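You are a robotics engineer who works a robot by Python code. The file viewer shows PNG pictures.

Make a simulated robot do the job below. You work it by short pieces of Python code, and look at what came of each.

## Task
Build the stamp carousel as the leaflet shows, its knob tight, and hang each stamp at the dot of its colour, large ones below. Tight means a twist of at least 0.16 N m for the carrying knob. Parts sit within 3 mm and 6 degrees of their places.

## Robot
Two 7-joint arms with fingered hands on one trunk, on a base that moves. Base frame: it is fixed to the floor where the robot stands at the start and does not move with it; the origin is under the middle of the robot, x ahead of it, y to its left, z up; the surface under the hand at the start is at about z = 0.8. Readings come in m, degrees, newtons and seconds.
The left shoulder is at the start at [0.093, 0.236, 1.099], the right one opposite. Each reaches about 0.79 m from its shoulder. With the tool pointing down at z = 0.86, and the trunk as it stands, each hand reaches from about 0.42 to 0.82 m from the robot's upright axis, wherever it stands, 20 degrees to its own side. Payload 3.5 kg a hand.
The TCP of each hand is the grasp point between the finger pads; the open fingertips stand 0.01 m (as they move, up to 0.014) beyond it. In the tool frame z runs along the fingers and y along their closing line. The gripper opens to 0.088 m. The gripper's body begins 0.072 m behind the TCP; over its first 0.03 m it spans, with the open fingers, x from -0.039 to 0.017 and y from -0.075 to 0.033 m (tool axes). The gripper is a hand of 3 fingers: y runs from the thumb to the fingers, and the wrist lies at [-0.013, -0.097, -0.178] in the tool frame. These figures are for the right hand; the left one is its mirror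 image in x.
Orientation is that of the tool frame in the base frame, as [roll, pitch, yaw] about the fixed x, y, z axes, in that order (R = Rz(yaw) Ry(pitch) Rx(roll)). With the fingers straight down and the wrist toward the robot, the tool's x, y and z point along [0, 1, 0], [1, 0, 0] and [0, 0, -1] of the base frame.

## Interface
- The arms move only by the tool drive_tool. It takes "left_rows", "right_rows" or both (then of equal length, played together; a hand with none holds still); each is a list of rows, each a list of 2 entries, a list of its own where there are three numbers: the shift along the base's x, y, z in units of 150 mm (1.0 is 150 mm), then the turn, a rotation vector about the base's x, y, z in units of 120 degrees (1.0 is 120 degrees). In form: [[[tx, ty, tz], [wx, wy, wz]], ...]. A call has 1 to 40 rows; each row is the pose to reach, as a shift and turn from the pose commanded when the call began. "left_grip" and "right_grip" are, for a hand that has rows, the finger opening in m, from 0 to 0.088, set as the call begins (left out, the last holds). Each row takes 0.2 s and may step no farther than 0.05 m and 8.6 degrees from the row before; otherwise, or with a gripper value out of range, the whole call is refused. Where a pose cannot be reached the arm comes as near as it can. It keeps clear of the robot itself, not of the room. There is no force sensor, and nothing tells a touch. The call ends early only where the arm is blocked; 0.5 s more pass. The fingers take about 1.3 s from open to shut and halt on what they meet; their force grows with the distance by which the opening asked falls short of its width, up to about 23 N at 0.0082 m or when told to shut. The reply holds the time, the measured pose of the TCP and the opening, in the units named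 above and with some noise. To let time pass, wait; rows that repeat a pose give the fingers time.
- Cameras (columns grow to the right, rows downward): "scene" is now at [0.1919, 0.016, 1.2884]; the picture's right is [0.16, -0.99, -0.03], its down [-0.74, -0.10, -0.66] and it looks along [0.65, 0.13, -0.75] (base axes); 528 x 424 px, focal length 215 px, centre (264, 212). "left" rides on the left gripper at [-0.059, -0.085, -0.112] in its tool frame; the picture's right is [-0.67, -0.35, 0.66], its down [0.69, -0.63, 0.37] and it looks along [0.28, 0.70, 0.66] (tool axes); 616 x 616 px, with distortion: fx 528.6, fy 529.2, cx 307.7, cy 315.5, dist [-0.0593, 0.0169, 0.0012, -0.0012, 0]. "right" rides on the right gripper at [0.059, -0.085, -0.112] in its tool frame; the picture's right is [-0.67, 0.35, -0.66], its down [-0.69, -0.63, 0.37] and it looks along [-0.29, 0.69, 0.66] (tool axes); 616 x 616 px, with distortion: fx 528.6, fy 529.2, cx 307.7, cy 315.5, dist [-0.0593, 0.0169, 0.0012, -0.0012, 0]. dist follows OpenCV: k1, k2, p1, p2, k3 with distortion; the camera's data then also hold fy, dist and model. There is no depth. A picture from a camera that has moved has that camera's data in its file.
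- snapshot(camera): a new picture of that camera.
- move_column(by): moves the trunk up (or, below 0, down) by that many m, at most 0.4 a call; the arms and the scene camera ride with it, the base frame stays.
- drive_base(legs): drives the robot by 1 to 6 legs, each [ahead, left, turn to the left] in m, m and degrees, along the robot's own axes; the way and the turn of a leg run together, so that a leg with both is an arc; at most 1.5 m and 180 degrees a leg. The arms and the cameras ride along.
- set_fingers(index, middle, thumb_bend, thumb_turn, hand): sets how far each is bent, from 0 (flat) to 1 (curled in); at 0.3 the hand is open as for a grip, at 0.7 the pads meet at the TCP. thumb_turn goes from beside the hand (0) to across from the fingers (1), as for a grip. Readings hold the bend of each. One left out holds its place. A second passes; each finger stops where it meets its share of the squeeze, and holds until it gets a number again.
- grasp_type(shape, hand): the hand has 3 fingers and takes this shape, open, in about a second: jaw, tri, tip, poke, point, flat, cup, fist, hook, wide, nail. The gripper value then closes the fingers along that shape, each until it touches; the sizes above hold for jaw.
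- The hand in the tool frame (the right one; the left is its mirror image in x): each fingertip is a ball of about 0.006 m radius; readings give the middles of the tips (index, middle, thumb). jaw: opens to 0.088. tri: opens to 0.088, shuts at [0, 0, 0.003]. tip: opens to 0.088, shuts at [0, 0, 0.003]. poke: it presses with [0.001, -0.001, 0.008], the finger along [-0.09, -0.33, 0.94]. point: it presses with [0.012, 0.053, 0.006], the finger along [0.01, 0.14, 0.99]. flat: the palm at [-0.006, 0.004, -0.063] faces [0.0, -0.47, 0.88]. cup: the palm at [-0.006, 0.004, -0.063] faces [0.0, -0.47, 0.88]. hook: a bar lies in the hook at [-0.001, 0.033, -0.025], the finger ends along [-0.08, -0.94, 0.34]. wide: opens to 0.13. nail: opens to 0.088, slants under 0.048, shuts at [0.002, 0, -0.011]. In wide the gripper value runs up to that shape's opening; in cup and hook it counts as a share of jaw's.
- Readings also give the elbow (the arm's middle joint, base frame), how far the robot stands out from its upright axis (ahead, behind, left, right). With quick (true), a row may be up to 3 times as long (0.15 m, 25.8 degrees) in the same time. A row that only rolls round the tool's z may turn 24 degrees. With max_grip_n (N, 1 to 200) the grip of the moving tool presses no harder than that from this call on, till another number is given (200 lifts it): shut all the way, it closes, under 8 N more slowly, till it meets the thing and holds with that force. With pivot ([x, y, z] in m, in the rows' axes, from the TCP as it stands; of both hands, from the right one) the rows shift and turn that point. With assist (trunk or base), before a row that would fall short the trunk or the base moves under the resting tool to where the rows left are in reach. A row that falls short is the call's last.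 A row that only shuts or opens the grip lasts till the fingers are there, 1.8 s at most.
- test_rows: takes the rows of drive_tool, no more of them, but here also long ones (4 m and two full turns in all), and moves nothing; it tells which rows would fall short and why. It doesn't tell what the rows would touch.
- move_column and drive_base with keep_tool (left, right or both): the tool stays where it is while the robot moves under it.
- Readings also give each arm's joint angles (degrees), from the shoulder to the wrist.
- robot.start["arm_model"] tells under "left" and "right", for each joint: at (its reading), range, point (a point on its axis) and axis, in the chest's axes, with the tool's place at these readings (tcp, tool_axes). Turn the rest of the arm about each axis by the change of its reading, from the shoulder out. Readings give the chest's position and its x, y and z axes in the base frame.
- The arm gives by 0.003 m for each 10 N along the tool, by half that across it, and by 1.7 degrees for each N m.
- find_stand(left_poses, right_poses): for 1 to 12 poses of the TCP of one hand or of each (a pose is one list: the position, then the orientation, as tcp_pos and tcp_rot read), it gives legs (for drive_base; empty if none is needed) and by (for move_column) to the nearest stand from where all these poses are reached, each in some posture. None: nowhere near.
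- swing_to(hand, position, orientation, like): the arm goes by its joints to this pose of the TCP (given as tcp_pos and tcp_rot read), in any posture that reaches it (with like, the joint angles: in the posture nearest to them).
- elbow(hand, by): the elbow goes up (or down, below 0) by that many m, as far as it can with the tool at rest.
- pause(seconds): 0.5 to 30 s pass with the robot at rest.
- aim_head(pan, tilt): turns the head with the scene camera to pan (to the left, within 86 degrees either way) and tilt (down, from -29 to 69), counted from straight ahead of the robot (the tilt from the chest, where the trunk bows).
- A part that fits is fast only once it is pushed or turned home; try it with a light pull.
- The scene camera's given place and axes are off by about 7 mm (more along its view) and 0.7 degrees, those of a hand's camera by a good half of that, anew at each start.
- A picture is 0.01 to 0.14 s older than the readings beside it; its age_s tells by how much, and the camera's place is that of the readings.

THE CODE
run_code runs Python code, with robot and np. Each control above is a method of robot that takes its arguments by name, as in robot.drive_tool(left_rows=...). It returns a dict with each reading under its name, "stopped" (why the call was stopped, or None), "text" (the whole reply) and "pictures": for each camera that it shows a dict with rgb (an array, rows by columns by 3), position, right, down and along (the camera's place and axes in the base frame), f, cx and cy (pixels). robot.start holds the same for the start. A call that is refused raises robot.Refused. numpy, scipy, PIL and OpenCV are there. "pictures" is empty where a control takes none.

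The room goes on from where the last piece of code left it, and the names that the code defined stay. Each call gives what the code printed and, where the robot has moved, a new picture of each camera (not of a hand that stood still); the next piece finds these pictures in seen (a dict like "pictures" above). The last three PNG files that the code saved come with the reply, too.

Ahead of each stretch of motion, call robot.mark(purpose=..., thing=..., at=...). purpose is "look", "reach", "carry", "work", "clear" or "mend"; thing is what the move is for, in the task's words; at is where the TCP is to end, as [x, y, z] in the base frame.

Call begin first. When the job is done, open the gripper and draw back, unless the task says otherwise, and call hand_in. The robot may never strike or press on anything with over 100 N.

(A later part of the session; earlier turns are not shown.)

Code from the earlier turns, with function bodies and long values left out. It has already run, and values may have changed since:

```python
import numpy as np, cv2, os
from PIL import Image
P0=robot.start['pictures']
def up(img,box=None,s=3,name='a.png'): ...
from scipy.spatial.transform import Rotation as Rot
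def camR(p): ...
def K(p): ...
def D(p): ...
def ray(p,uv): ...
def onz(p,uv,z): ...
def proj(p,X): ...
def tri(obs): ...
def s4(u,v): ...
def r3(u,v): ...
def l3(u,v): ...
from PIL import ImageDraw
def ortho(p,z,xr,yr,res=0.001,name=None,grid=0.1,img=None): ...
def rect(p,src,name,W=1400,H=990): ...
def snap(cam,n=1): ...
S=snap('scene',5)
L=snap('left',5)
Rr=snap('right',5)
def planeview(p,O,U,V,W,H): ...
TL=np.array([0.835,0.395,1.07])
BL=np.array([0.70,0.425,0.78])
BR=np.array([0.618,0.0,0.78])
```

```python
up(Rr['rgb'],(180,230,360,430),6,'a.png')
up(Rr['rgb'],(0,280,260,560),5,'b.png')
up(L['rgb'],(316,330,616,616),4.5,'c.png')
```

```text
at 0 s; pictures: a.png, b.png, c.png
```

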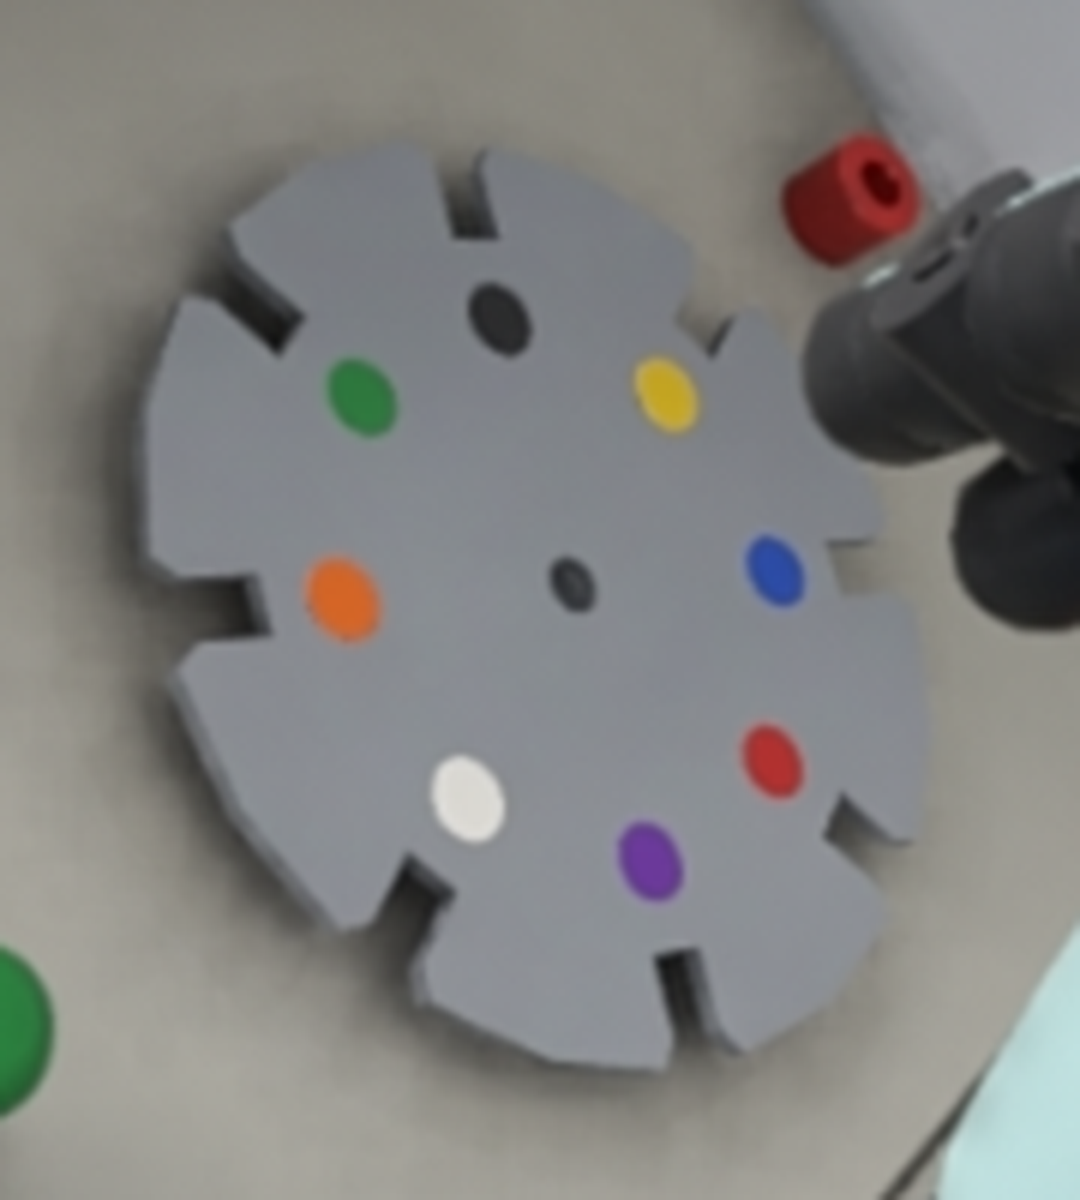

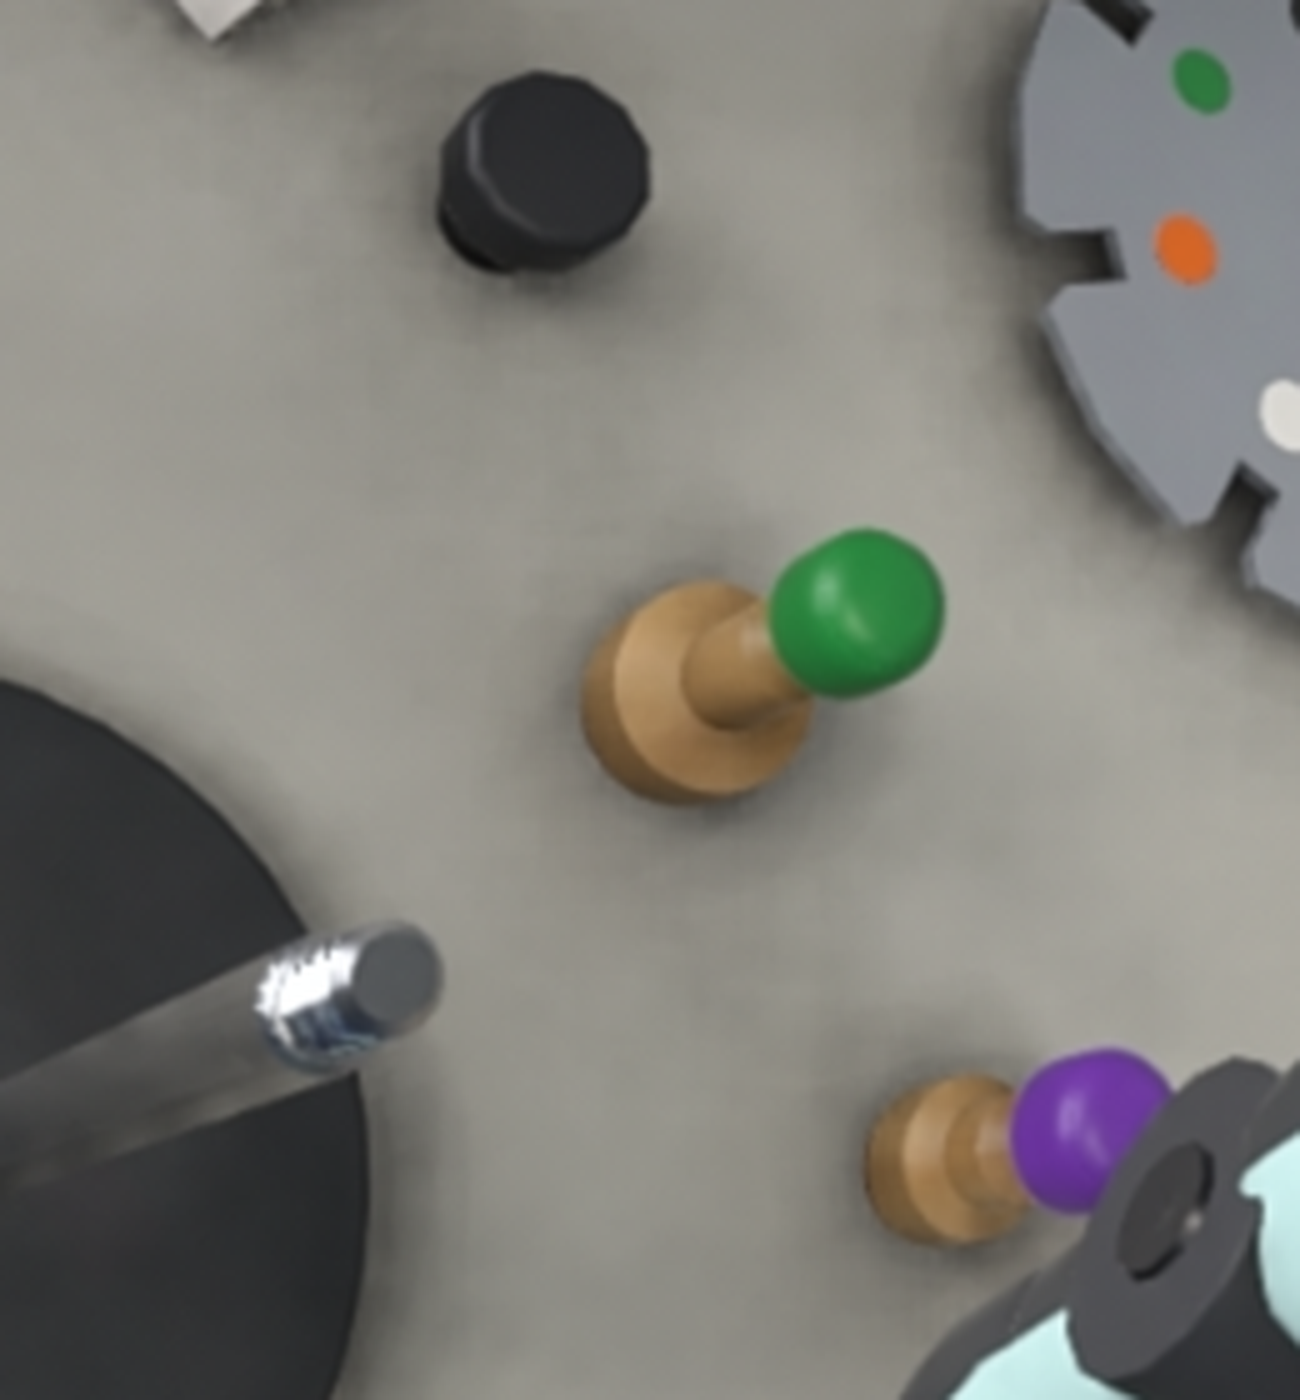

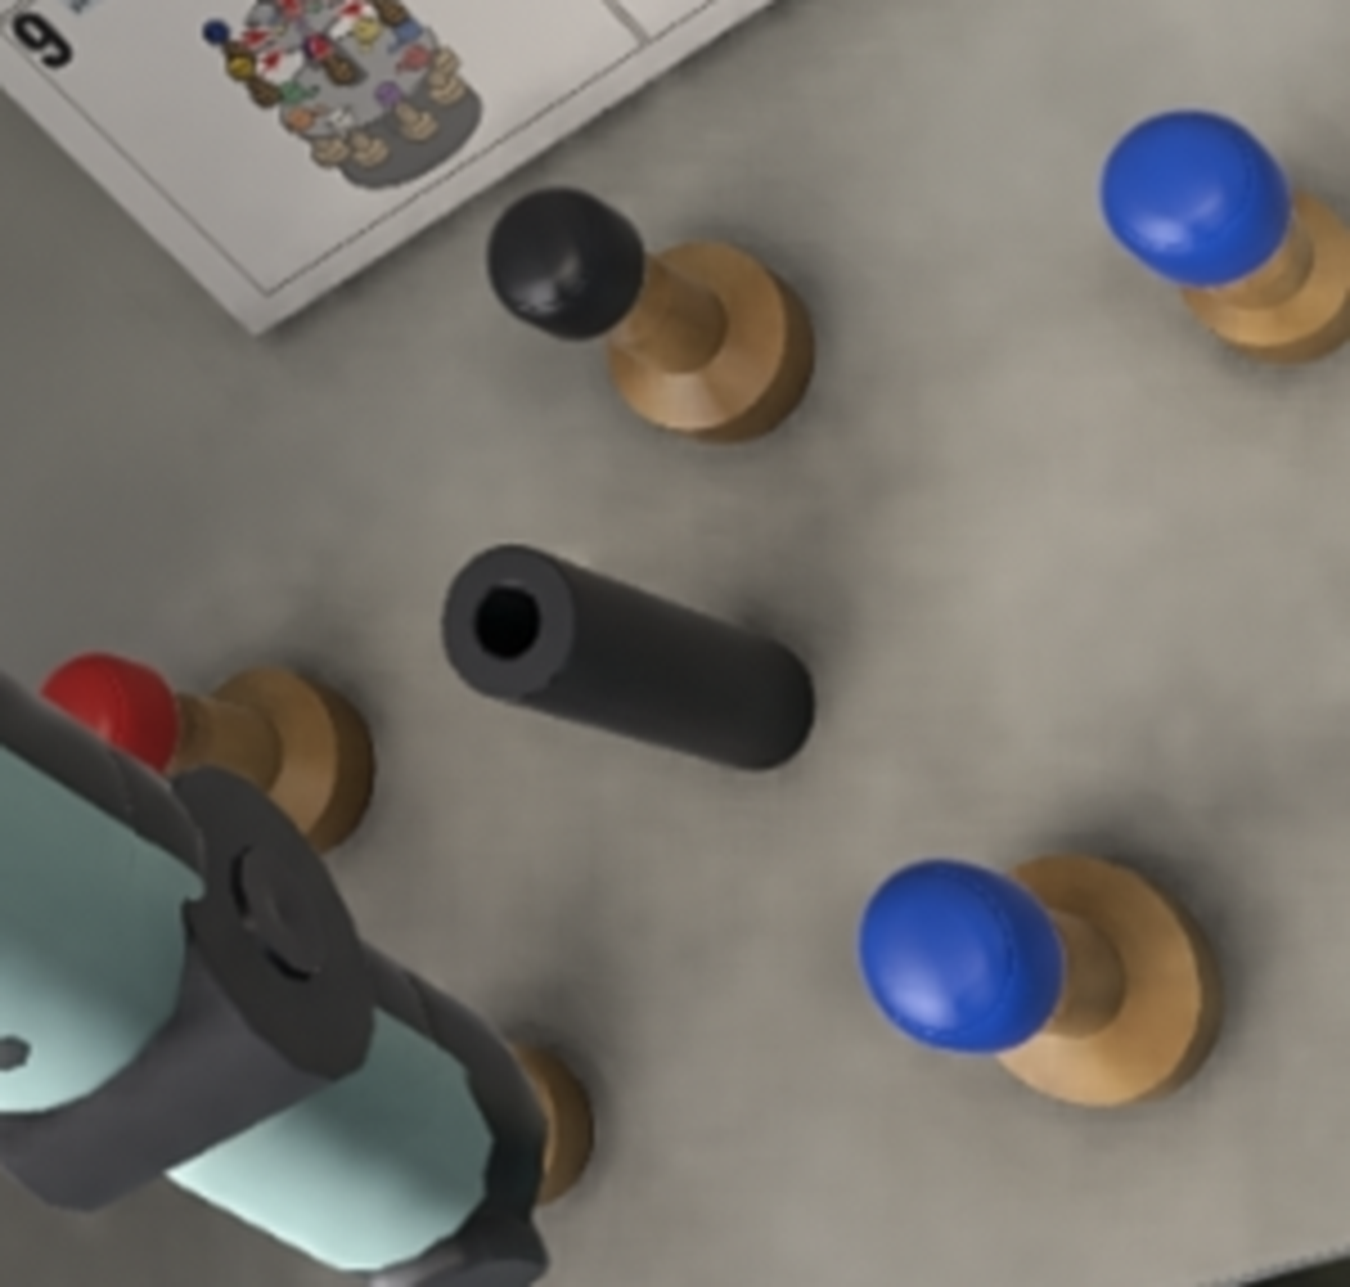

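```python
from scipy.spatial.transform import Slerp
from scipy.ndimage import gaussian_filter1d
import pickle,time
def E(rpy): return Rot.from_euler('xyz',rpy,degrees=True)
def rpy(R): return R.as_euler('xyz',degrees=True)
def RZ(a): return Rot.from_euler('z',a,degrees=True)
def RV(ax,a): ax=np.array(ax,float); return Rot.from_rotvec(ax/np.linalg.norm(ax)*np.radians(a))
def Rzy(z,y):
    z=np.array(z,float);z/=np.linalg.norm(z);y=np.array(y,float);y=y-z*(y@z);y/=np.linalg.norm(y)
    return Rot.from_matrix(np.c_[np.cross(y,z),y,z])
def dirv(az,el=0): a,e=np.radians([az,el]); return np.array([np.cos(a)*np.cos(e),np.sin(a)*np.cos(e),np.sin(e)])
def side(h,az,t): # closing line level, tool z toward az, t below level, camera on top
    return Rzy(dirv(az,-t),dirv(az+(90 if h=='left' else -90)))
def down(az,t=0): # fingers side toward az; t>0 leans tool z toward az
    return Rzy(dirv(az,-90+t),dirv(az,t))
ST=dict(robot.start)
CMD={h:(np.array(ST[h+'_tcp_pos']),E(ST[h+'_tcp_rot'])) for h in('left','right')}
def meas(h,r=None):
    r=r or ST; return np.array(r[h+'_tcp_pos']),E(r[h+'_tcp_rot'])
def dense(p0,R0,wps,v,w,rnd):
    Ps=[np.array(p0,float)];Rs=[R0];s=[0.]
    for wp in wps:
        p=Ps[-1] if wp[0] is None else np.array(wp[0],float); R=Rs[-1] if wp[1] is None else wp[1]
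        k=wp[2] if len(wp)>2 else 1.
        d=max(np.linalg.norm(p-Ps[-1])/v,np.degrees((R*Rs[-1].inv()).magnitude())/w,1e-3)/k
        Ps.append(p);Rs.append(R);s.append(s[-1]+d)
    s=np.array(s);n=600;u=np.linspace(0,s[-1],n)
    P=np.array([np.interp(u,s,np.array(Ps)[:,i]) for i in range(3)]).T
    Q=Slerp(s,Rot.concatenate(Rs))(u).as_quat()
    for i in range(1,n):
        if Q[i]@Q[i-1]<0: Q[i]*=-1
    if len(wps)>1 and rnd>0:
        sg=min(rnd/s[-1]*n,n/8); A=np.c_[P,Q]
        Ap=np.r_[2*A[0]-A[:0:-1],A,2*A[-1]-A[-2::-1]]
        A=gaussian_filter1d(Ap,sg,axis=0)[n-1:2*n-1];P=A[:,:3];Q=A[:,3:]
    return P,Q,s[-1]
def prof(N,e0=2.,e1=2.5):
    t=np.linspace(0,N,N*20+1); vv=np.minimum(1,np.minimum((t+1e-6)/max(e0,1e-6),(N-t+1e-6)/max(e1,1e-6)))
    c=np.r_[0,np.cumsum((vv[1:]+vv[:-1])/2)];return c[20::20]/c[-1]
def sample(P,Q,f):
    x=f*(len(P)-1);i=np.arange(len(P))
    return np.array([np.interp(x,i,P[:,k]) for k in range(3)]).T,Rot.from_quat(np.array([np.interp(x,i,Q[:,k]) for k in range(4)]).T)
def torows(h,P,R,c=None):
    p0,R0=c or CMD[h]
    return [[((P[i]-p0)/0.15).tolist(),((R[i]*R0.inv()).as_rotvec(degrees=True)/120).tolist()] for i in range(len(P))]
def plan(v=0.042,w=8.0,rnd=0.8,N=None,e0=1.5,e1=2.,start=None,**hs):
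    st=start or CMD
    d={h:dense(*st[h],wp,v,w,rnd) for h,wp in hs.items() if wp}
    n=N or max(2,int(np.ceil(max(x[2] for x in d.values())+(e0+e1)/2)))
    while True:
        out={h:sample(x[0],x[1],prof(n,e0,e1)) for h,x in d.items()}
        ok=True
        for h,(P,R) in out.items():
            PP=np.r_[[st[h][0]],P];RR=Rot.concatenate([st[h][1]]+[R[i] for i in range(n)])
            if np.linalg.norm(np.diff(PP,axis=0),axis=1).max()>0.049 or np.degrees((RR[1:]*RR[:-1].inv()).magnitude()).max()>8.5: ok=False
        if ok: return out
        n+=1
def test(**k):
    pl=plan(**k)
    n=len(next(iter(pl.values()))[0]); idx=np.arange(n) if n<=40 else np.linspace(0,n-1,40).round().astype(int)
    r=robot.test_rows(**{h+'_rows':torows(h,P[idx],R[idx]) for h,(P,R) in pl.items()}); print(n,'rows:',r['text']); return r
LOG=[];VIEWS=[]
def keep(r,tag=''):
    ST.update({k:v for k,v in r.items() if k!='pictures'}); LOG.append({k:v for k,v in r.items() if k!='pictures'})
def show(hs=('left','right')):
    for h in hs:
        p,R=meas(h); print(h,p,ST[h+'_tcp_rot'],'open',ST[h+'_opening'],'err mm',np.round((p-CMD[h][0])*1000,1),'deg',np.round((R*CMD[h][1].inv()).as_rotvec(degrees=True),2),'q',ST[h+'_joint angles'],'elb',ST[h+'_elbow'])
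    print('t',ST['t'],'chest',ST['chest position'],np.round(ST['chest axes'][0],3),'base',ST['robot x, y, heading'])
def run(pl,quiet=False,**kw):
    n=len(next(iter(pl.values()))[0])
    for a in range(0,n,40):
        r=robot.drive_tool(**{h+'_rows':torows(h,P[a:a+40],R[a:a+40]) for h,(P,R) in pl.items()},**kw); keep(r)
        for h,(P,R) in pl.items(): j=min(a+40,n)-1; CMD[h]=(P[j].copy(),R[j])
        if r['stopped']:
            print('STOPPED',r['stopped'],r['text'][:600])
            for h in pl: CMD[h]=meas(h)
            break
    if not quiet: print(n,'rows'); show(tuple(pl))
    return r
def go(left=None,right=None,v=0.042,w=8.0,rnd=0.8,N=None,e0=1.5,e1=2.,quiet=False,**kw):
    return run(plan(left=left,right=right,v=v,w=w,rnd=rnd,N=N,e0=e0,e1=e1),quiet=quiet,**kw)
def view(cam,n=3):
    p=snap(cam,n); p.pop('r'); p['cam']=cam; p['id']=len(VIEWS); p['st']=dict(ST); VIEWS.append(p); return p
for p,c in((S,'scene'),(L,'left'),(Rr,'right')):
    p.pop('r',None);p['cam']=c;p['id']=len(VIEWS);p['st']=dict(ST);VIEWS.append(p)
for h,p in(('left',L),('right',Rr)):
    t,R=meas(h); print(R.inv().apply(p['position']-t),R.inv().apply([p['right'],p['down'],p['along']]))
sp=np.array([0.47,0.27,0.82])
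test(left=[(sp-0.12*dirv(-20,-45),side('left',-20,35)),(sp,side('left',-20,25))],right=[([0.45,-0.30,1.10],down(80))])
test(left=[(sp,side('left',-20,25)),(sp+[0,0,0.1],None),([0.44,0.1,1.1],side('left',-50,25)),([0.44,-0.09,1.1],side('left',-70,25)),([0.44,-0.09,0.83],None)],right=[([0.45,-0.30,1.10],down(80))])
```

```text
[-0.0597 -0.0861 -0.1119] [[-0.6689 -0.3487  0.6565]
 [ 0.6869 -0.6274  0.3666]
 [ 0.2839  0.6963  0.6593]]
[ 0.0607 -0.0847 -0.1131] [[-0.6679  0.35   -0.6569]
 [-0.6876 -0.628   0.3646]
 [-0.2848  0.6952  0.66  ]]
16 rows: left hand would fall short: row 6, 7, 8, 9, 10, 11, 12, 13, 14, 15, 16 (row 6: joint 4 at its end (1 is at the shoulder); short by 0.006 m and 2.0 degrees; another posture of the arm reaches the last pose; with assist the robot looks for a place from which the rows are in reach)
right hand would fall short: row 7, 8, 9, 10, 11, 12, 13, 14, 15, 16 (row 7: joint 7 at its end (1 is at the shoulder); short by 0.003 m and 1.0 degrees; another posture of the arm reaches the last pose; with assist the robot looks for a place from which the rows are in reach)
left fingertips at the last pose, as now bent (base frame): [[0.49, 0.314, 0.826], [0.485, 0.317, 0.813], [0.453, 0.222, 0.821]]
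right fingertips at the last pose, as now bent (base frame): [[0.453, -0.251, 1.1], [0.467, -0.252, 1.099], [0.441, -0.349, 1.101]]
33 rows: left hand would fall short: row 15, 16, 17, 18, 19, 20, 21, 22, 23, 24, 25, 26, 27, 28, 29, 30 (row 15: joint 4 at its end (1 is at the shoulder); short by 0.018 m and 1.0 degrees; another posture of the arm reaches the last pose; with assist the robot looks for a place from which the rows are in reach)
right hand would fall short: row 15, 16, 17, 18, 19, 20, 21, 22, 23, 24, 25, 26, 27, 28, 29, 30, 31, 32, 33 (row 15: joint 7 at its end (1 is at the shoulder); short by 0.005 m and 2.0 degrees; another posture of the arm reaches the last pose; with assist the robot looks for a place from which the rows are in reach)
left fingertips at the last pose, as now bent (base frame): [[0.486, -0.078, 0.836], [0.486, -0.073, 0.823], [0.392, -0.109, 0.831]]
right fingertips at the last pose, as now bent (base frame): [[0.453, -0.251, 1.1], [0.467, -0.252, 1.099], [0.441, -0.349, 1.101]]
at 0 s; pictures: scene
```

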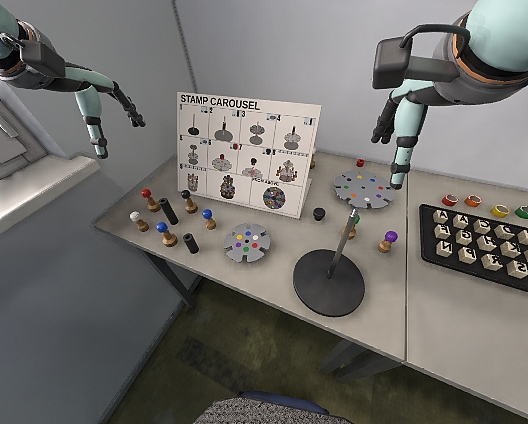

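```python
AM=robot.start['arm_model']
def rodr(a,t):
    Kx=np.array([[0,-a[2],a[1]],[a[2],0,-a[0]],[-a[1],a[0],0]]);return np.eye(3)+np.sin(t)*Kx+(1-np.cos(t))*Kx@Kx
MD={h:dict(at=np.array(m['at']),rg=np.array(m['range']),pt=np.array(m['point']),ax=np.array(m['axis'])/np.linalg.norm(m['axis'],axis=1)[:,None],tcp=np.array(m['tcp']),R=Rot.from_matrix(np.array(m['tool_axes']).T).as_matrix()) for h,m in AM.items()}
def chest(st=None):
    st=st or ST; return np.array(st['chest position']),Rot.from_matrix(np.array(st['chest axes']).T).as_matrix()
def fk(h,q,ch=None):
    m=MD[h];t,R=ch or chest();t=t.copy();pts=[];axs=[]
    for i in range(7):
        pts.append(R@m['pt'][i]+t);axs.append(R@m['ax'][i])
        Ri=rodr(m['ax'][i],np.radians(q[i]-m['at'][i]));t=t+R@(m['pt'][i]-Ri@m['pt'][i]);R=R@Ri
    return R@m['tcp']+t,R@m['R'],np.array(pts),np.array(axs)
def jac(p,pts,axs): return np.r_[np.cross(axs,p-pts).T,axs.T*0.2]
def ik(h,P,R,q0,ch=None,it=60,cen=0.0):
    q=np.array(q0,float);rg=MD[h]['rg'];Rm=R.as_matrix();ch=ch or chest()
    for k in range(it):
        p,Rc,pts,axs=fk(h,q,ch)
        e=np.r_[P-p,0.2*Rot.from_matrix(Rm@Rc.T).as_rotvec()]
        if np.linalg.norm(e)<2e-4 and (cen==0 or k>3): break
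        J=jac(p,pts,axs); u=(q-rg.mean(1))/((rg[:,1]-rg[:,0])/2)
        Wt=np.ones(7)
        for _ in range(2):
            Jw=J*Wt; Ji=Jw.T@np.linalg.inv(Jw@Jw.T+1e-4*np.eye(6)); dq=Wt*(Ji@e)
            bad=((q>=rg[:,1]-1e-6)&(dq>0))|((q<=rg[:,0]+1e-6)&(dq<0))
            if not bad.any(): break
            Wt[bad]=0
        if cen and k<=3: dq=dq+(np.eye(7)-np.linalg.pinv(J)@J)@(-cen*u**5)
        mx=np.abs(dq).max()
        if mx>0.3: dq*=0.3/mx
        q=np.clip(q+np.degrees(dq),rg[:,0],rg[:,1])
    return q,np.linalg.norm(e)
def margin(h,q): rg=MD[h]['rg'];return np.minimum(q-rg[:,0],rg[:,1]-q)
def sols(h,P,R,n=40,ch=None):
    rs=np.random.RandomState(0);rg=MD[h]['rg'];out=[]
    for i in range(n):
        q,e=ik(h,np.array(P,float),R,rs.uniform(rg[:,0]*.7,rg[:,1]*.8),ch,it=50)
        if e<1e-3: out.append(q)
    return out
for h in('left','right'):
    p,Rm,pts,axs=fk(h,ST[h+'_joint angles']);print(p,meas(h)[0]);print(pts)
    print('pts in tool',meas(h)[1].inv().apply(pts[4:]-p), meas(h)[1].inv().apply(axs[6]))
    print(np.degrees(np.arccos(np.sum(axs[1:]*axs[:-1],1))))
t0=time.time()
for q in sorted(sols('left',sp,side('left',-20,25)),key=lambda q:(q[5]>0,q[2])): print(q.round(0),fk('left',q)[2][3].round(2))
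print(time.time()-t0)
```

```text
[0.4778 0.3072 1.1225] [0.4812 0.3087 1.1187]
[[0.071  0.1722 1.0881]
 [0.0934 0.2347 1.0995]
 [0.1199 0.3194 1.1164]
 [0.204  0.5069 1.1715]
 [0.2722 0.4606 1.2206]
 [0.3803 0.3199 1.3   ]
 [0.4135 0.3199 1.2562]]
pts in tool [[ 0.154  -0.205  -0.0984]
 [ 0.0127 -0.0974 -0.1776]
 [ 0.0127 -0.0642 -0.1337]] [ 0.0008 -0.6044 -0.7967]
[89.9982 89.9976 90.005  89.9965 59.9895 59.99  ]
[ 0.4541 -0.093   1.1224] [ 0.4572 -0.0925  1.1195]
[[ 0.071  -0.1738  1.0881]
 [ 0.093  -0.2319  1.1142]
 [ 0.1525 -0.2852  1.1566]
 [ 0.3051 -0.3862  1.265 ]
 [ 0.3376 -0.2987  1.2875]
 [ 0.3571 -0.1057  1.3002]
 [ 0.3901 -0.1058  1.2563]]
pts in tool [[-0.206  -0.1164 -0.1649]
 [-0.0129 -0.0973 -0.1776]
 [-0.0129 -0.0642 -0.1338]] [0.0015 0.604  0.7969]
[89.9991 89.9968 89.9997 90.0007 59.9934 59.9862]
[  79.   67. -117.  133.   31. -125. -108.] [0.3  0.46 1.07]
[  78.   68. -116.  133.   30. -125. -109.] [0.3  0.46 1.07]
[  57.   71.  -92.  134.   20. -118. -127.] [0.25 0.49 1.02]
[  14.   55.  -39.  133.   -1.  -96. -172.] [0.12 0.47 0.9 ]
[  5.  44. -28. 132.  -7. -86. 172.] [0.08 0.44 0.86]
[  5.  44. -28. 132.  -7. -86. 172.] [0.08 0.44 0.86]
[  3.  39. -24. 132.  -8. -83. 166.] [0.06 0.42 0.85]
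[  1.  35. -21. 132. -10. -80. 160.] [0.05 0.4  0.83]
[ -1.  29. -17. 132. -11. -75. 152.] [0.04 0.38 0.82]
[ -5. -12.   4. 131.  -7. -51.  97.] [0.01 0.18 0.8 ]
[ -5. -19.   8. 132.  -2. -48.  85.] [0.02 0.14 0.81]
[ -5. -20.   8. 132.  -2. -48.  84.] [0.02 0.14 0.81]
[ -4. -21.   9. 132.  -1. -47.  82.] [0.02 0.14 0.81]
[ -4. -22.  10. 132.  -0. -47.  80.] [0.02 0.13 0.81]
[ -4. -23.  10. 132.   0. -47.  79.] [0.02 0.13 0.81]
[ -4. -23.  10. 132.   0. -47.  79.] [0.02 0.13 0.81]
[ -4. -23.  10. 132.   0. -47.  79.] [0.02 0.13 0.81]
[ -4. -23.  10. 132.   0. -47.  79.] [0.02 0.13 0.81]
[  89.   63. -129.  133.  126.  127.   -8.] [0.32 0.43 1.09]
[ 38.  69. -69. 134. 120. 111. -35.] [0.2  0.49 0.98]
[ 23.  63. -51. 133. 121. 103. -43.] [0.15 0.49 0.94]
[ 18.  59. -45. 133. 121. 100. -46.] [0.14 0.48 0.92]
[ 11.  52. -36. 132. 122.  94. -52.] [0.11 0.46 0.89]
[ -4.  12.  -8. 132. 132.  64. -83.] [0.01 0.3  0.8 ]
[ -5.   2.  -4. 131. 137.  58. -93.] [0.01 0.25 0.79]
[ -5.   2.  -3. 131. 138.  57. -94.] [0.01 0.25 0.79]
0.42069268226623535
at 0 s; pictures: none, as the robot has not moved
```

```python
def pose(p,R): return list(map(float,p))+list(map(float,rpy(R)))
def fs(**k):
    try:
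        r=robot.find_stand(**k); return r['text'] if isinstance(r,dict) else r
    except Exception as e: return repr(e)
print('collar',fs(right_poses=[pose([0.9,-0.21,0.795],down(0,20))]))
print('collar0',fs(right_poses=[pose([0.9,-0.21,0.795],down(0,0))]))
print('white',fs(right_poses=[pose([0.88,-0.02,0.85],down(30,10))]))
print('behind',fs(left_poses=[pose([0.95,0.2,0.85],down(0,0))]))
print('post',fs(left_poses=[pose([0.44,-0.09,1.1],side('left',-70,25)),pose([0.44,-0.09,0.83],side('left',-70,25)),pose(sp,side('left',-20,25))]))
print('knob',fs(right_poses=[pose([0.44,-0.09,1.05],down(a)) for a in (-90,0,90,180)]))
```

```text
collar legs: [[0.15, 0.075, 0.0]]
by: -0.1
collar0 legs: [[0.15, 0.075, 0.0], [0.0, 0.0, 15.0]]
by: -0.1
white legs: [[0.225, 0.075, 0.0]]
by: 0.0
behind legs: [[0.15, 0.0, 0.0], [0.0, 0.0, -30.0]]
by: -0.1
post legs: []
by: 0.0
knob legs: []
by: 0.0
at 0 s; pictures: scene
```

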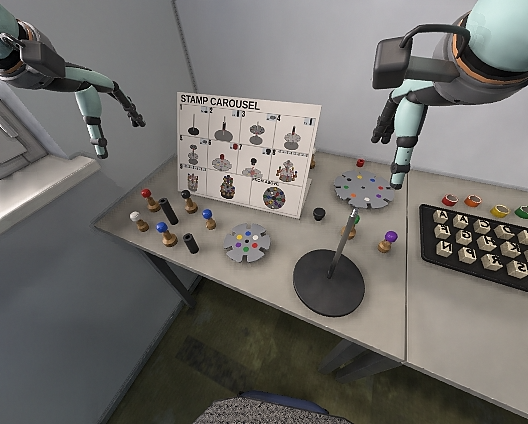

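```python
def fam(h,P,R,ch=None,n=60,pr=True):
    ss=sols(h,P,R,n,ch); out={}
    for br in(-1,1):
        c=[q for q in ss if np.sign(q[5])==br and q[1]>0]
        c.sort(key=lambda q:fk(h,q,ch)[2][3][2]); out[br]=c
        if pr and c:
            for j in sorted(set(np.linspace(0,len(c)-1,4).round().astype(int))): print('   ',br,c[j].round(0),fk(h,c[j],ch)[2][3].round(2))
    return out
for nm,h,P,R in [('post top -90','left',[.44,-.09,1.1],side('left',-90,25)),('post low -90','left',[.44,-.09,.83],side('left',-90,25)),
  ('down0','left',[.55,.3,.85],down(0)),('down-60','left',[.55,.3,.85],down(-60)),('down60','left',[.55,.3,.85],down(60)),
  ('supin','right',[.68,-.22,.80],Rzy(dirv(0,-20),[0,0,-1])),('supin post','right',[.44,-.18,1.05],Rzy(dirv(90,0),[0,0,-1])),('supin post low','right',[.44,-.18,.86],Rzy(dirv(90,0),[0,0,-1]))]:
    print(nm); fam(h,P,R)
```

```text
post top -90
    -1 [  67.   20.  -27.  129.   66. -100.  136.] [0.35 0.27 0.95]
    -1 [ 70.  27. -32. 129.  65. -94. 140.] [0.36 0.29 0.97]
    -1 [ 131.   56. -101.  131.   34.  -45. -168.] [0.32 0.34 1.28]
    -1 [ 156.   45. -129.  130.    7.  -39. -127.] [0.27 0.27 1.36]
    1 [  79.   38.  -42.  130. -164.   82.  -80.] [0.37 0.33 1.03]
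    1 [  79.   38.  -42.  130. -164.   82.  -80.] [0.37 0.33 1.03]
    1 [  81.   41.  -45.  130. -163.   79.  -75.] [0.37 0.34 1.05]
    1 [ 164.   38. -138.  130.  154.   41.   52.] [0.24 0.23 1.38]
post low -90
    -1 [ 16.   1. -28. 114.  38. -58.  70.] [0.12 0.22 0.79]
    -1 [ 35.  25. -49. 115.  21. -46. 112.] [0.22 0.33 0.84]
    -1 [  78.   40.  -97.  116.   -7.  -54. -171.] [0.36 0.34 1.01]
    -1 [  87.   38. -106.  116.   -9.  -58. -158.] [0.38 0.32 1.04]
    1 [ 50.  35. -66. 116. 164.  46. -61.] [0.28 0.36 0.89]
    1 [ 50.  36. -66. 116. 164.  46. -61.] [0.28 0.36 0.89]
    1 [ 52.  36. -68. 116. 162.  46. -58.] [0.29 0.36 0.9 ]
    1 [ 78.  40. -96. 116. 145.  54. -20.] [0.36 0.34 1.01]
down0
    -1 [  39.    9.   21.  111.   52. -127.   37.] [0.24 0.27 0.84]
    -1 [  35.   25.    8.  110.   62. -120.   50.] [0.23 0.35 0.85]
    -1 [ 41.  65. -26. 111.  72. -87.  70.] [0.23 0.48 0.99]
    -1 [-55. 147.  40. 103.  65. -29.  93.] [0.27 0.42 1.22]
    1 [ 35.  23.  10. 110. 158. 121. 146.] [0.23 0.34 0.85]
    1 [  75.   82.  -75.  112. -143.   60. -132.] [0.25 0.49 1.11]
    1 [  92.   83.  -97.  112. -141.   52. -122.] [0.26 0.48 1.15]
    1 [ 121.   75. -135.  112. -142.   36. -100.] [0.28 0.44 1.22]
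down-60
    -1 [  50.   12.   35.   90.  106. -164.   11.] [0.29 0.28 0.88]
    -1 [ 42.  54. -11.  89. 111. -96. -11.] [0.24 0.46 0.95]
    -1 [ 75.  80. -75.  91. 135. -52. -34.] [0.26 0.49 1.11]
    -1 [ 122.   69. -147.   90. -164.  -35.  -86.] [0.3  0.42 1.22]
    1 [ 47.  19.  27.  90. 160. 150.  61.] [0.28 0.31 0.87]
    1 [  41.   39.    6.   89. -152.  117.   97.] [0.25 0.4  0.9 ]
    1 [-66. 147.  46.  80. -17.  41.  87.] [0.28 0.43 1.19]
    1 [ 118.   72. -140.   90.  -13.   34.   86.] [0.29 0.44 1.21]
down60
    -1 [  44.    6.    8.  103.   29. -148.  105.] [0.27 0.24 0.85]
    -1 [  45.    0.   13.  103.   15. -140.   93.] [0.27 0.21 0.85]
    -1 [  55.   51.  -36.  104.   91. -151.  160.] [0.29 0.42 0.97]
    -1 [  60.   56.  -44.  104.   92. -142.  160.] [0.3  0.43 1.  ]
    1 [ 45.   2.  11. 103.  88. 143. 165.] [0.27 0.22 0.85]
    1 [  49.   42.  -24.  104.  121.  164. -168.] [0.28 0.39 0.92]
    1 [  83.   66.  -79.  105. -164.  116.  -99.] [0.32 0.44 1.1 ]
    1 [ 128.   51. -144.  104. -119.   66.  -62.] [0.34 0.33 1.25]
supin
    -1 [  47.    4.    8.   82.   29.  -99. -145.] [ 0.28 -0.23  0.86]
    -1 [  54.   36.  -34.   82.   57.  -87. -116.] [ 0.31 -0.36  0.92]
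    -1 [  70.   50.  -66.   83.   66.  -69. -103.] [ 0.34 -0.39  1.01]
    -1 [ 116.   36. -147.   82.   69.  -19.  -73.] [ 0.39 -0.28  1.18]
    1 [ 47.   3.   9.  82. 147.  99. -27.] [ 0.28 -0.23  0.86]
    1 [ 47.  17.  -8.  82. 162.  97. -11.] [ 0.28 -0.29  0.87]
    1 [  61.   44.  -49.   83. -163.   79.   26.] [ 0.32 -0.38  0.96]
    1 [  98.   50. -112.   83. -131.   44.   67.] [ 0.37 -0.36  1.12]
supin post
    -1 [  44.   40.   15.  115.  157. -140. -157.] [ 0.26 -0.41  0.92]
    -1 [ 64.  94. -45. 116. 164. -70. 136.] [ 0.19 -0.52  1.14]
    -1 [ 143.    5.  139.  116.  -41. -147.   75.] [ 0.33 -0.12  1.27]
    -1 [ 149.   14.  147.  115.  -61. -126.   64.] [ 0.31 -0.15  1.31]
    1 [  42.   47.   10.  114. -118.  127.  -78.] [ 0.25 -0.44  0.93]
    1 [ 43.  78. -13. 115. -76.  86. -73.] [ 0.2  -0.52  1.06]
    1 [139.   1. 134. 116.   9. 164. 121.] [ 0.33 -0.11  1.25]
    1 [144.   7. 141. 116.  24. 140. 143.] [ 0.32 -0.13  1.29]
supin post low
    -1 [  26.   14.   21.  109.  146. -163. -171.] [ 0.18 -0.31  0.81]
    -1 [ 32.  72. -33. 109. 137. -67. 128.] [ 0.19 -0.51  1.  ]
    -1 [ 74.  85. -89. 110. 164. -44.  95.] [ 0.23 -0.5   1.11]
    -1 [ 115.   73. -146.  109. -146.  -43.   52.] [ 0.29 -0.44  1.2 ]
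    1 [  22.   35.    5.  108. -131.  118. -100.] [ 0.17 -0.41  0.85]
    1 [  23.   55.  -12.  108. -102.   88.  -89.] [ 0.17 -0.48  0.92]
    1 [ 38.  76. -42. 109. -71.  60. -91.] [ 0.2  -0.51  1.02]
    1 [ -66.  146.   37.  101.    9.   48. -146.] [ 0.27 -0.43  1.19]
at 0 s; pictures: none, as the robot has not moved
```

```python
def sim(h,pl,q0=None,ch=None,cen=0.3,pr=True):
    P,R=pl[h];q=np.array(q0 if q0 is not None else ST[h+'_joint angles'],float);Q=[];Es=[]
    for i in range(len(P)):
        q,e=ik(h,P[i],R[i],q,ch,it=25,cen=cen);Q.append(q);Es.append(e)
    Q=np.array(Q)
    if pr: print('sim err max %.4f'%max(Es),'min margin',np.min([margin(h,q) for q in Q],0).round(0),'end',Q[-1].round(0))
    return Q,np.array(Es)
def tt(**k):
    pl=plan(**k); n=len(next(iter(pl.values()))[0]); idx=np.arange(n) if n<=40 else np.linspace(0,n-1,40).round().astype(int)
    r=robot.test_rows(**{h+'_rows':torows(h,P[idx],R[idx]) for h,(P,R) in pl.items()})
    print(n,'rows:',' | '.join(l for l in r['text'].split('\n') if 'fingertips' not in l)[:700])
    for h in pl: sim(h,pl)
    return r
for az,t in((-20,30),(-35,30),(-35,40),(-20,45)):
    print(az,t)
    w1=[([0.47,0.29,0.96],Slerp([0,1],Rot.concatenate([CMD['left'][1],side('left',az,t)]))(0.55)),(sp-0.05*dirv(az,-t-15),side('left',az,t)),(sp,None)]
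    r=tt(left=w1)
    tt(left=w1+[(sp+[0,0,0.08],None),([0.50,0.1,1.05],side('left',-65,t)),([0.44,-0.09,1.1],side('left',-90,t)),([0.44,-0.09,0.83],None)])
print(r.keys())
```

```text
-20 30
15 rows: left hand would fall short: row 8, 9, 10, 11, 12, 13, 14 (row 8: joint 4 at its end (1 is at the shoulder); short by 0.016 m and 6.0 degrees; another posture of the arm reaches the last pose; with assist the robot looks for a place from which the rows are in reach)
sim err max 0.0151 min margin [ 62.  26. 114.   0.  45.  61.  27.] end [ -3.   3.  -4. 133.  -7. -67. 116.]
33 rows: left hand would fall short: row 8, 9, 10, 11, 12, 13, 14, 15, 16, 17, 18, 19, 20 (row 8: joint 4 at its end (1 is at the shoulder); short by 0.023 m and 8.0 degrees; another posture of the arm reaches the last pose; with assist the robot looks for a place from which the rows are in reach)
sim err max 0.0144 min margin [ 62.  25. 108.   0.  45.  39.  31.] end [ 27.  15. -39. 116.  31. -58.  94.]
-35 30
13 rows: every row is in reach
sim err max 0.0002 min margin [ 60.  37. 112.   0.  45.  62.  12.] end [ -4.  23.  -3. 133.  11. -60. 115.]
32 rows: left hand would fall short: row 15, 16, 17, 18, 19, 20, 21, 22, 23, 24, 25 (row 15: joint 4 at its end (1 is at the shoulder); short by 0.018 m and 2.0 degrees; another posture of the arm reaches the last pose; with assist the robot looks for a place from which the rows are in reach)
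sim err max 0.0065 min margin [ 60.  36. 108.   0.  45.  44.  12.] end [ 27.  15. -39. 116.  31. -58.  94.]
-35 40
13 rows: every row is in reach
sim err max 0.0002 min margin [ 67.  41. 113.   0.  45.  61.  19.] end [  1.  26.  -4. 135.  19. -79. 117.]
31 rows: left hand would fall short: row 14, 15, 16 (row 14: joint 4 at its end (1 is at the shoulder); short by 0.02 m and 2.0 degrees; another posture of the arm reaches the last pose; with assist the robot looks for a place from which the rows are in reach)
sim err max 0.0037 min margin [ 68.  40. 103.   0.  45.  30.  21.] end [ 34.  17. -43. 117.  32. -73. 103.]
-20 45
14 rows: left hand would fall short: row 8, 9, 10, 11 (row 8: joint 4 at its end (1 is at the shoulder); short by 0.005 m and 2.0 degrees; another posture of the arm reaches the last pose; with assist the robot looks for a place from which the rows are in reach)
sim err max 0.0054 min margin [ 72.  29. 109.   0.  45.  33.  23.] end [  6.   6.  -4. 134.   4. -95. 117.]
32 rows: left hand would fall short: row 8, 9, 10, 11, 16, 17 (row 8: joint 4 at its end (1 is at the shoulder); short by 0.018 m and 6.0 degrees; another posture of the arm reaches the last pose; with assist the robot looks for a place from which the rows are in reach)
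sim err max 0.0072 min margin [ 74.   0. 102.   0.  45.   0.  19.] end [ 37.  16. -44. 118.  34. -80. 105.]
dict_keys(['stopped', 'text', 'left hand would fall short', 'left fingertips at the last pose, as now bent (base frame)', 'pictures'])
at 0 s; pictures: scene
```

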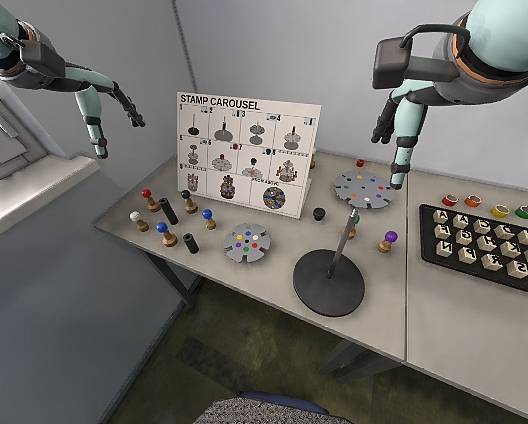

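```python
def sl(A,B,f): return Slerp([0,1],Rot.concatenate([A,B]))(f)
G=side('left',-35,30)
wl=[([0.49,0.31,1.0],sl(CMD['left'][1],G,0.5)),([0.445,0.295,0.905],G)]
for az in(30,40):
    wr=[([0.40,-0.25,1.085],down(az))]
    tt(left=wl,right=wr)
def campose(h,P,R):
    s=-1 if h=='left' else 1
    t=np.array([s*0.059,-0.085,-0.112]); M=np.array([[-0.668,s*0.349,-s*0.657],[-s*0.687,-0.628,0.366],[-s*0.284,0.696,0.659]])
    if h=='left': M=np.array([[-0.6689,-0.3487,0.6565],[0.6869,-0.6274,0.3666],[0.2839,0.6963,0.6593]])
    A=R.apply(M); p=dict(L); p.update(position=np.array(P)+R.apply(t),right=A[0],down=A[1],along=A[2]); return p
post=np.array([0.438,-0.083,1.035])
for az in(30,40): print(proj(campose('right',[0.40,-0.25,1.085],down(az)),[post,post+[0,0,.06],post-[0,0,.25],[0.63,-0.06,0.81],[0.78,-0.2,0.8],[0.52,0.13,0.8]]).round())
print(proj(campose('left',wl[1][0],G),[sp,sp-[0,0,0.04],[0.49,0.35,0.85],[0.57,0.38,0.86],[0.7,0.42,0.78],[0.62,0.34,0.85]]).round())
```

```text
12 rows: left hand would fall short: row 10, 11, 12 (row 10: joint 4 at its end (1 is at the shoulder); short by 0.02 m and 7.0 degrees; another posture of the arm reaches the last pose; with assist the robot looks for a place from which the rows are in reach) | right hand would fall short: row 11, 12 (row 11: joint 7 at its end (1 is at the shoulder); short by 0.006 m and 1.0 degrees; another posture of the arm reaches the last pose; with assist the robot looks for a place from which the rows are in reach)
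sim err max 0.0095 min margin [ 61.  34. 106.   0.  45.  61.   1.] end [ -5.  54.  -0. 144.  24. -71. 144.]
sim err max 0.0081 min margin [16. 39. 31.  9. 42. 61.  0.] end [ 154.  108. -116.  135.  -98.   73. -172.]
12 rows: left hand would fall short: row 10, 11, 12 (row 10: joint 4 at its end (1 is at the shoulder); short by 0.02 m and 7.0 degrees; another posture of the arm reaches the last pose; with assist the robot looks for a place from which the rows are in reach) | right hand would fall short: row 10, 11, 12 (row 10: joint 7 at its end (1 is at the shoulder); short by 0.017 m and 4.0 degrees; another posture of the arm reaches the last pose; with assist the robot looks for a place from which the rows are in reach)
sim err max 0.0095 min margin [ 61.  34. 106.   0.  45.  61.   1.] end [ -5.  54.  -0. 144.  24. -71. 144.]
sim err max 0.0371 min margin [ 0. 41.  2.  8. 42. 62.  0.] end [ 170.  106. -134.  136.  -98.   67. -172.]
[[124.  59.]
 [195. -52.]
 [-16. 287.]
 [191. 225.]
 [333. 325.]
 [ 11.  55.]]
[[184.  84.]
 [259. -12.]
 [ 26. 292.]
 [230. 260.]
 [358. 376.]
 [ 87.  87.]]
[[349. 559.]
 [322. 604.]
 [241. 376.]
 [294. 268.]
 [320. 276.]
 [386. 286.]]
at 0 s; pictures: scene
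```

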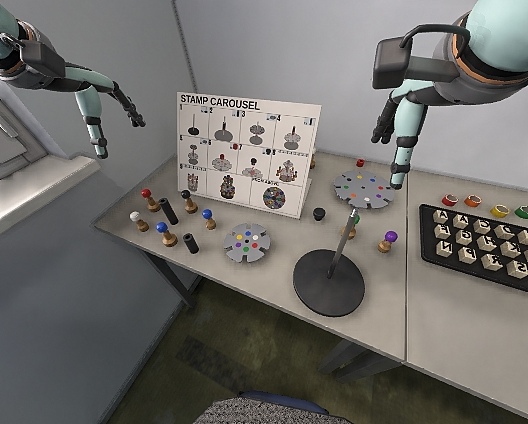

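```python
robot.mark(purpose='reach',thing='short spacer',at=[0.47,0.27,0.82])
r=robot.move_column(by=0.14,keep_tool='both'); keep(r); print(r['text'])
show()
S1=view('scene',4)
```

```text
t: 2.8
left_tcp_pos: [0.4817, 0.3094, 1.1174]
left_tcp_rot: [-179.9, 0.1, 90.2]
left_opening: 0.0878
left_shape: jaw
left_bend: [0.3, 0.3, 0.3, 0.97]
left_fingertips: [[-0.0051, 0.049, 0.002], [0.0099, 0.0498, 0.003], [0.0007, -0.05, 0.001]]
left_joint angles: [53.3, 82.1, -36.9, 117.7, 93.2, -88.1, 75.8]
left_elbow: [0.171, 0.5128, 1.2518]
right_tcp_pos: [0.4584, -0.0907, 1.1185]
right_tcp_rot: [-179.8, 0.1, 89.9]
right_opening: 0.0874
right_shape: jaw
right_bend: [0.3, 0.3, 0.3, 0.97]
right_fingertips: [[0.0054, 0.0495, 0.0026], [-0.0095, 0.0501, 0.0024], [0.0001, -0.0499, 0.0006]]
right_joint angles: [100.6, 56.9, -83.3, 121.0, -142.3, 92.9, -117.0]
right_elbow: [0.2969, -0.3809, 1.3428]
trunk travel left (down, up): [-0.315, 0.14]
robot x, y, heading: [0.0009, -0.0033, -0.0]
stands out: [0.545, 0.23, 0.58, 0.446]
chest position: [-0.0109, 0.0009, 1.239]
chest axes: [[0.9984, 0.0, -0.0563], [0.0, 1.0, -0.0009], [0.0563, 0.0009, 0.9984]]
head pan, tilt: [9.2, 36.5]
left [0.4817 0.3094 1.1174] [-179.9, 0.1, 90.2] open 0.0878 err mm [ 0.5  0.7 -1.3] deg [-0.   0.1 -0. ] q [53.3, 82.1, -36.9, 117.7, 93.2, -88.1, 75.8] elb [0.171, 0.5128, 1.2518]
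right [ 0.4584 -0.0907  1.1185] [-179.8, 0.1, 89.9] open 0.0874 err mm [ 1.2  1.8 -1. ] deg [-0.1  0.1 -0. ] q [100.6, 56.9, -83.3, 121.0, -142.3, 92.9, -117.0] elb [0.2969, -0.3809, 1.3428]
t 2.8 chest [-0.0109, 0.0009, 1.239] [ 0.998  0.    -0.056] base [0.0009, -0.0033, -0.0]
at 3 s; pictures: scene
```

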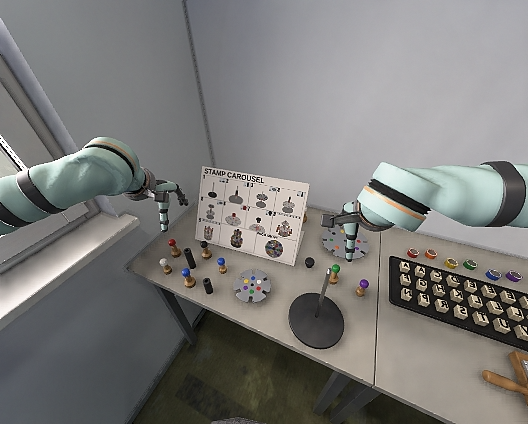

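```python
for h in CMD: CMD[h]=meas(h)
print(S1['position'])
wl=[([0.47,0.31,1.0],sl(CMD['left'][1],G,0.55)),([0.435,0.295,0.905],G)]
for az,P_ in((40,[0.40,-0.25,1.085]),(40,[0.39,-0.27,1.10]),(50,[0.41,-0.27,1.10])):
    wr=[(P_,down(az))]
    tt(left=wl,right=wr)
    print(proj(campose('right',P_,down(az)),[post,post+[0,0,.06],post-[0,0,.25],[0.63,-0.06,0.81],[0.78,-0.2,0.8],[0.52,0.13,0.8]]).round().tolist())
tt(left=wl+[(sp,None),(sp+[0,0,0.08],None),([0.47,0.1,1.05],side('left',-65,30)),([0.44,-0.09,1.1],side('left',-90,30)),([0.44,-0.09,0.83],None)]);
```

```text
[0.1144 0.0162 1.4542]
12 rows: right hand would fall short: row 12 (row 12: joint 7 at its end (1 is at the shoulder); short by 0.005 m and 1.0 degrees; another posture of the arm reaches the last pose; with assist the robot looks for a place from which the rows are in reach)
sim err max 0.0001 min margin [ 53.  44. 110.  19.  74.  79.  54.] end [-13.  21.  -4. 119.   7. -43. 108.]
sim err max 0.0005 min margin [34. 51.  1. 12. 26. 78.  0.] end [ 136.   89. -146.  129.  -93.   25. -172.]
[[184.0, 84.0], [259.0, -12.0], [26.0, 292.0], [230.0, 260.0], [358.0, 376.0], [87.0, 87.0]]
12 rows: right hand would fall short: row 11, 12 (row 11: joint 7 at its end (1 is at the shoulder); short by 0.013 m and 3.0 degrees; another posture of the arm reaches the last pose; with assist the robot looks for a place from which the rows are in reach)
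sim err max 0.0001 min margin [ 53.  44. 110.  19.  74.  79.  54.] end [-13.  21.  -4. 119.   7. -43. 108.]
sim err max 0.0733 min margin [16. 48.  0. 11. 26. 78.  0.] end [ 154.   91. -147.  130.  -94.   26. -172.]
[[177.0, 77.0], [244.0, -11.0], [30.0, 277.0], [225.0, 249.0], [349.0, 363.0], [88.0, 83.0]]
12 rows: right hand would fall short: row 9, 10, 11, 12 (row 9: joint 7 at its end (1 is at the shoulder); short by 0.007 m and 2.0 degrees; another posture of the arm reaches the last pose; with assist the robot looks for a place from which the rows are in reach)
sim err max 0.0001 min margin [ 53.  44. 110.  19.  74.  79.  54.] end [-13.  21.  -4. 119.   7. -43. 108.]
sim err max 0.1387 min margin [17. 54.  0. 12. 26. 79.  0.] end [ 153.   87. -147.  130.  -95.   18. -172.]
[[200.0, 95.0], [269.0, 12.0], [46.0, 285.0], [245.0, 285.0], [358.0, 417.0], [135.0, 113.0]]
33 rows: every row is in reach
sim err max 0.0001 min margin [ 55.  32. 101.  16.  74.  79.  54.] end [ 22.  12. -46.  81.  29. -21.  74.]
at 3 s; pictures: scene
```

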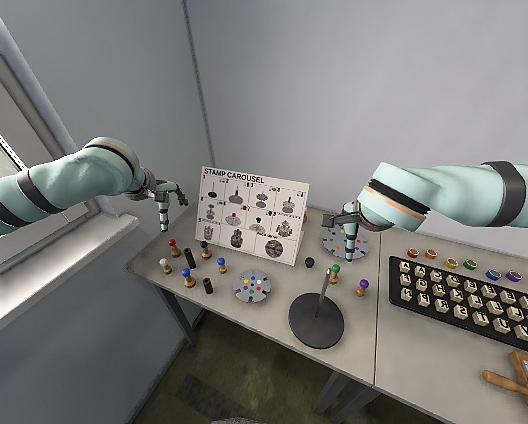

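```python
for az,t,P_ in((25,0,[0.40,-0.22,1.085]),(25,10,[0.41,-0.22,1.09]),(30,0,[0.40,-0.23,1.08]),(20,0,[0.39,-0.2,1.08]),(30,-10,[0.40,-0.23,1.08])):
    print(az,t,P_)
    tt(right=[(P_,down(az,t))])
    print(proj(campose('right',P_,down(az,t)),[post,post+[0,0,.06],post-[0,0,.25],[0.63,-0.06,0.81],[0.78,-0.2,0.8],[0.52,0.13,0.8]]).round().tolist())
```

```text
25 0 [0.4, -0.22, 1.085]
6 rows: every row is in reach
sim err max 0.0001 min margin [65. 56. 50.  8. 26. 79. 31.] end [  98.   91.  -97.  136. -127.   53. -141.]
[[121.0, 109.0], [197.0, 1.0], [-21.0, 324.0], [183.0, 236.0], [330.0, 323.0], [-19.0, 69.0]]
25 10 [0.41, -0.22, 1.09]
6 rows: every row is in reach
sim err max 0.0001 min margin [65. 52. 51.  5. 20. 79. 42.] end [  89.   95.  -91.  139. -141.   46. -130.]
[[66.0, 147.0], [145.0, 38.0], [-103.0, 387.0], [121.0, 290.0], [275.0, 374.0], [-95.0, 124.0]]
30 0 [0.4, -0.23, 1.08]
6 rows: every row is in reach
sim err max 0.0001 min margin [65. 54. 49. 10. 26. 79. 22.] end [  97.   93.  -98.  134. -121.   47. -150.]
[[146.0, 90.0], [223.0, -18.0], [-5.0, 309.0], [201.0, 241.0], [343.0, 339.0], [20.0, 69.0]]
20 0 [0.39, -0.2, 1.08]
5 rows: every row is in reach
sim err max 0.0001 min margin [65. 60. 50.  4. 25. 79. 43.] end [  98.   87.  -96.  140. -136.   60. -129.]
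[[143.0, 136.0], [225.0, 30.0], [-11.0, 341.0], [183.0, 233.0], [332.0, 309.0], [-37.0, 74.0]]
30 -10 [0.4, -0.23, 1.08]
6 rows: every row is in reach
sim err max 0.0001 min margin [65. 60. 47. 15. 27. 79. 12.] end [ 102.   87. -100.  128. -111.   57. -160.]
[[175.0, 55.0], [248.0, -59.0], [50.0, 258.0], [252.0, 192.0], [393.0, 295.0], [74.0, 14.0]]
at 3 s; pictures: scene
```

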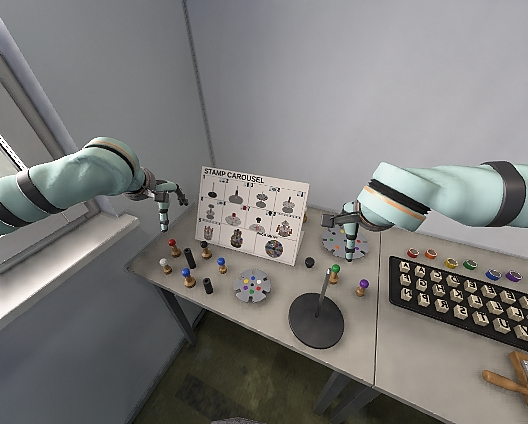

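```python
robot.mark(purpose='reach',thing='short spacer',at=[0.47,0.27,0.82])
r=go(left=wl,right=[([0.40,-0.225,1.085],down(28))],left_grip=0.05)
L1=view('left');R1=view('right');S2=view('scene')
print(ST['left_fingertips'])
```

```text
12 rows
left [0.433  0.2935 0.909 ] [179.9, 59.7, 145.0] open 0.0494 err mm [-2.  -1.5  4. ] deg [0.21 0.22 0.09] q [-10.2, 41.0, -18.0, 120.3, -6.4, -49.1, 143.1] elb [-0.0106, 0.4289, 1.0081]
right [ 0.3985 -0.2255  1.0878] [179.6, -0.1, 117.9] open 0.0874 err mm [-1.5 -0.5  2.8] deg [ 0.28 -0.31 -0.1 ] q [84.4, 93.4, -81.6, 136.0, -123.2, 54.4, -149.7] elb [0.1486, -0.5093, 1.3289]
t 6.2 chest [-0.0133, 0.0005, 1.2401] [ 0.998  0.    -0.054] base [0.0009, -0.0033, -0.0]
[[-0.0046, 0.0303, 0.0037], [0.0094, 0.0314, 0.0034], [-0.0001, -0.0316, 0.0019]]
at 6 s; pictures: scene, right, left
```

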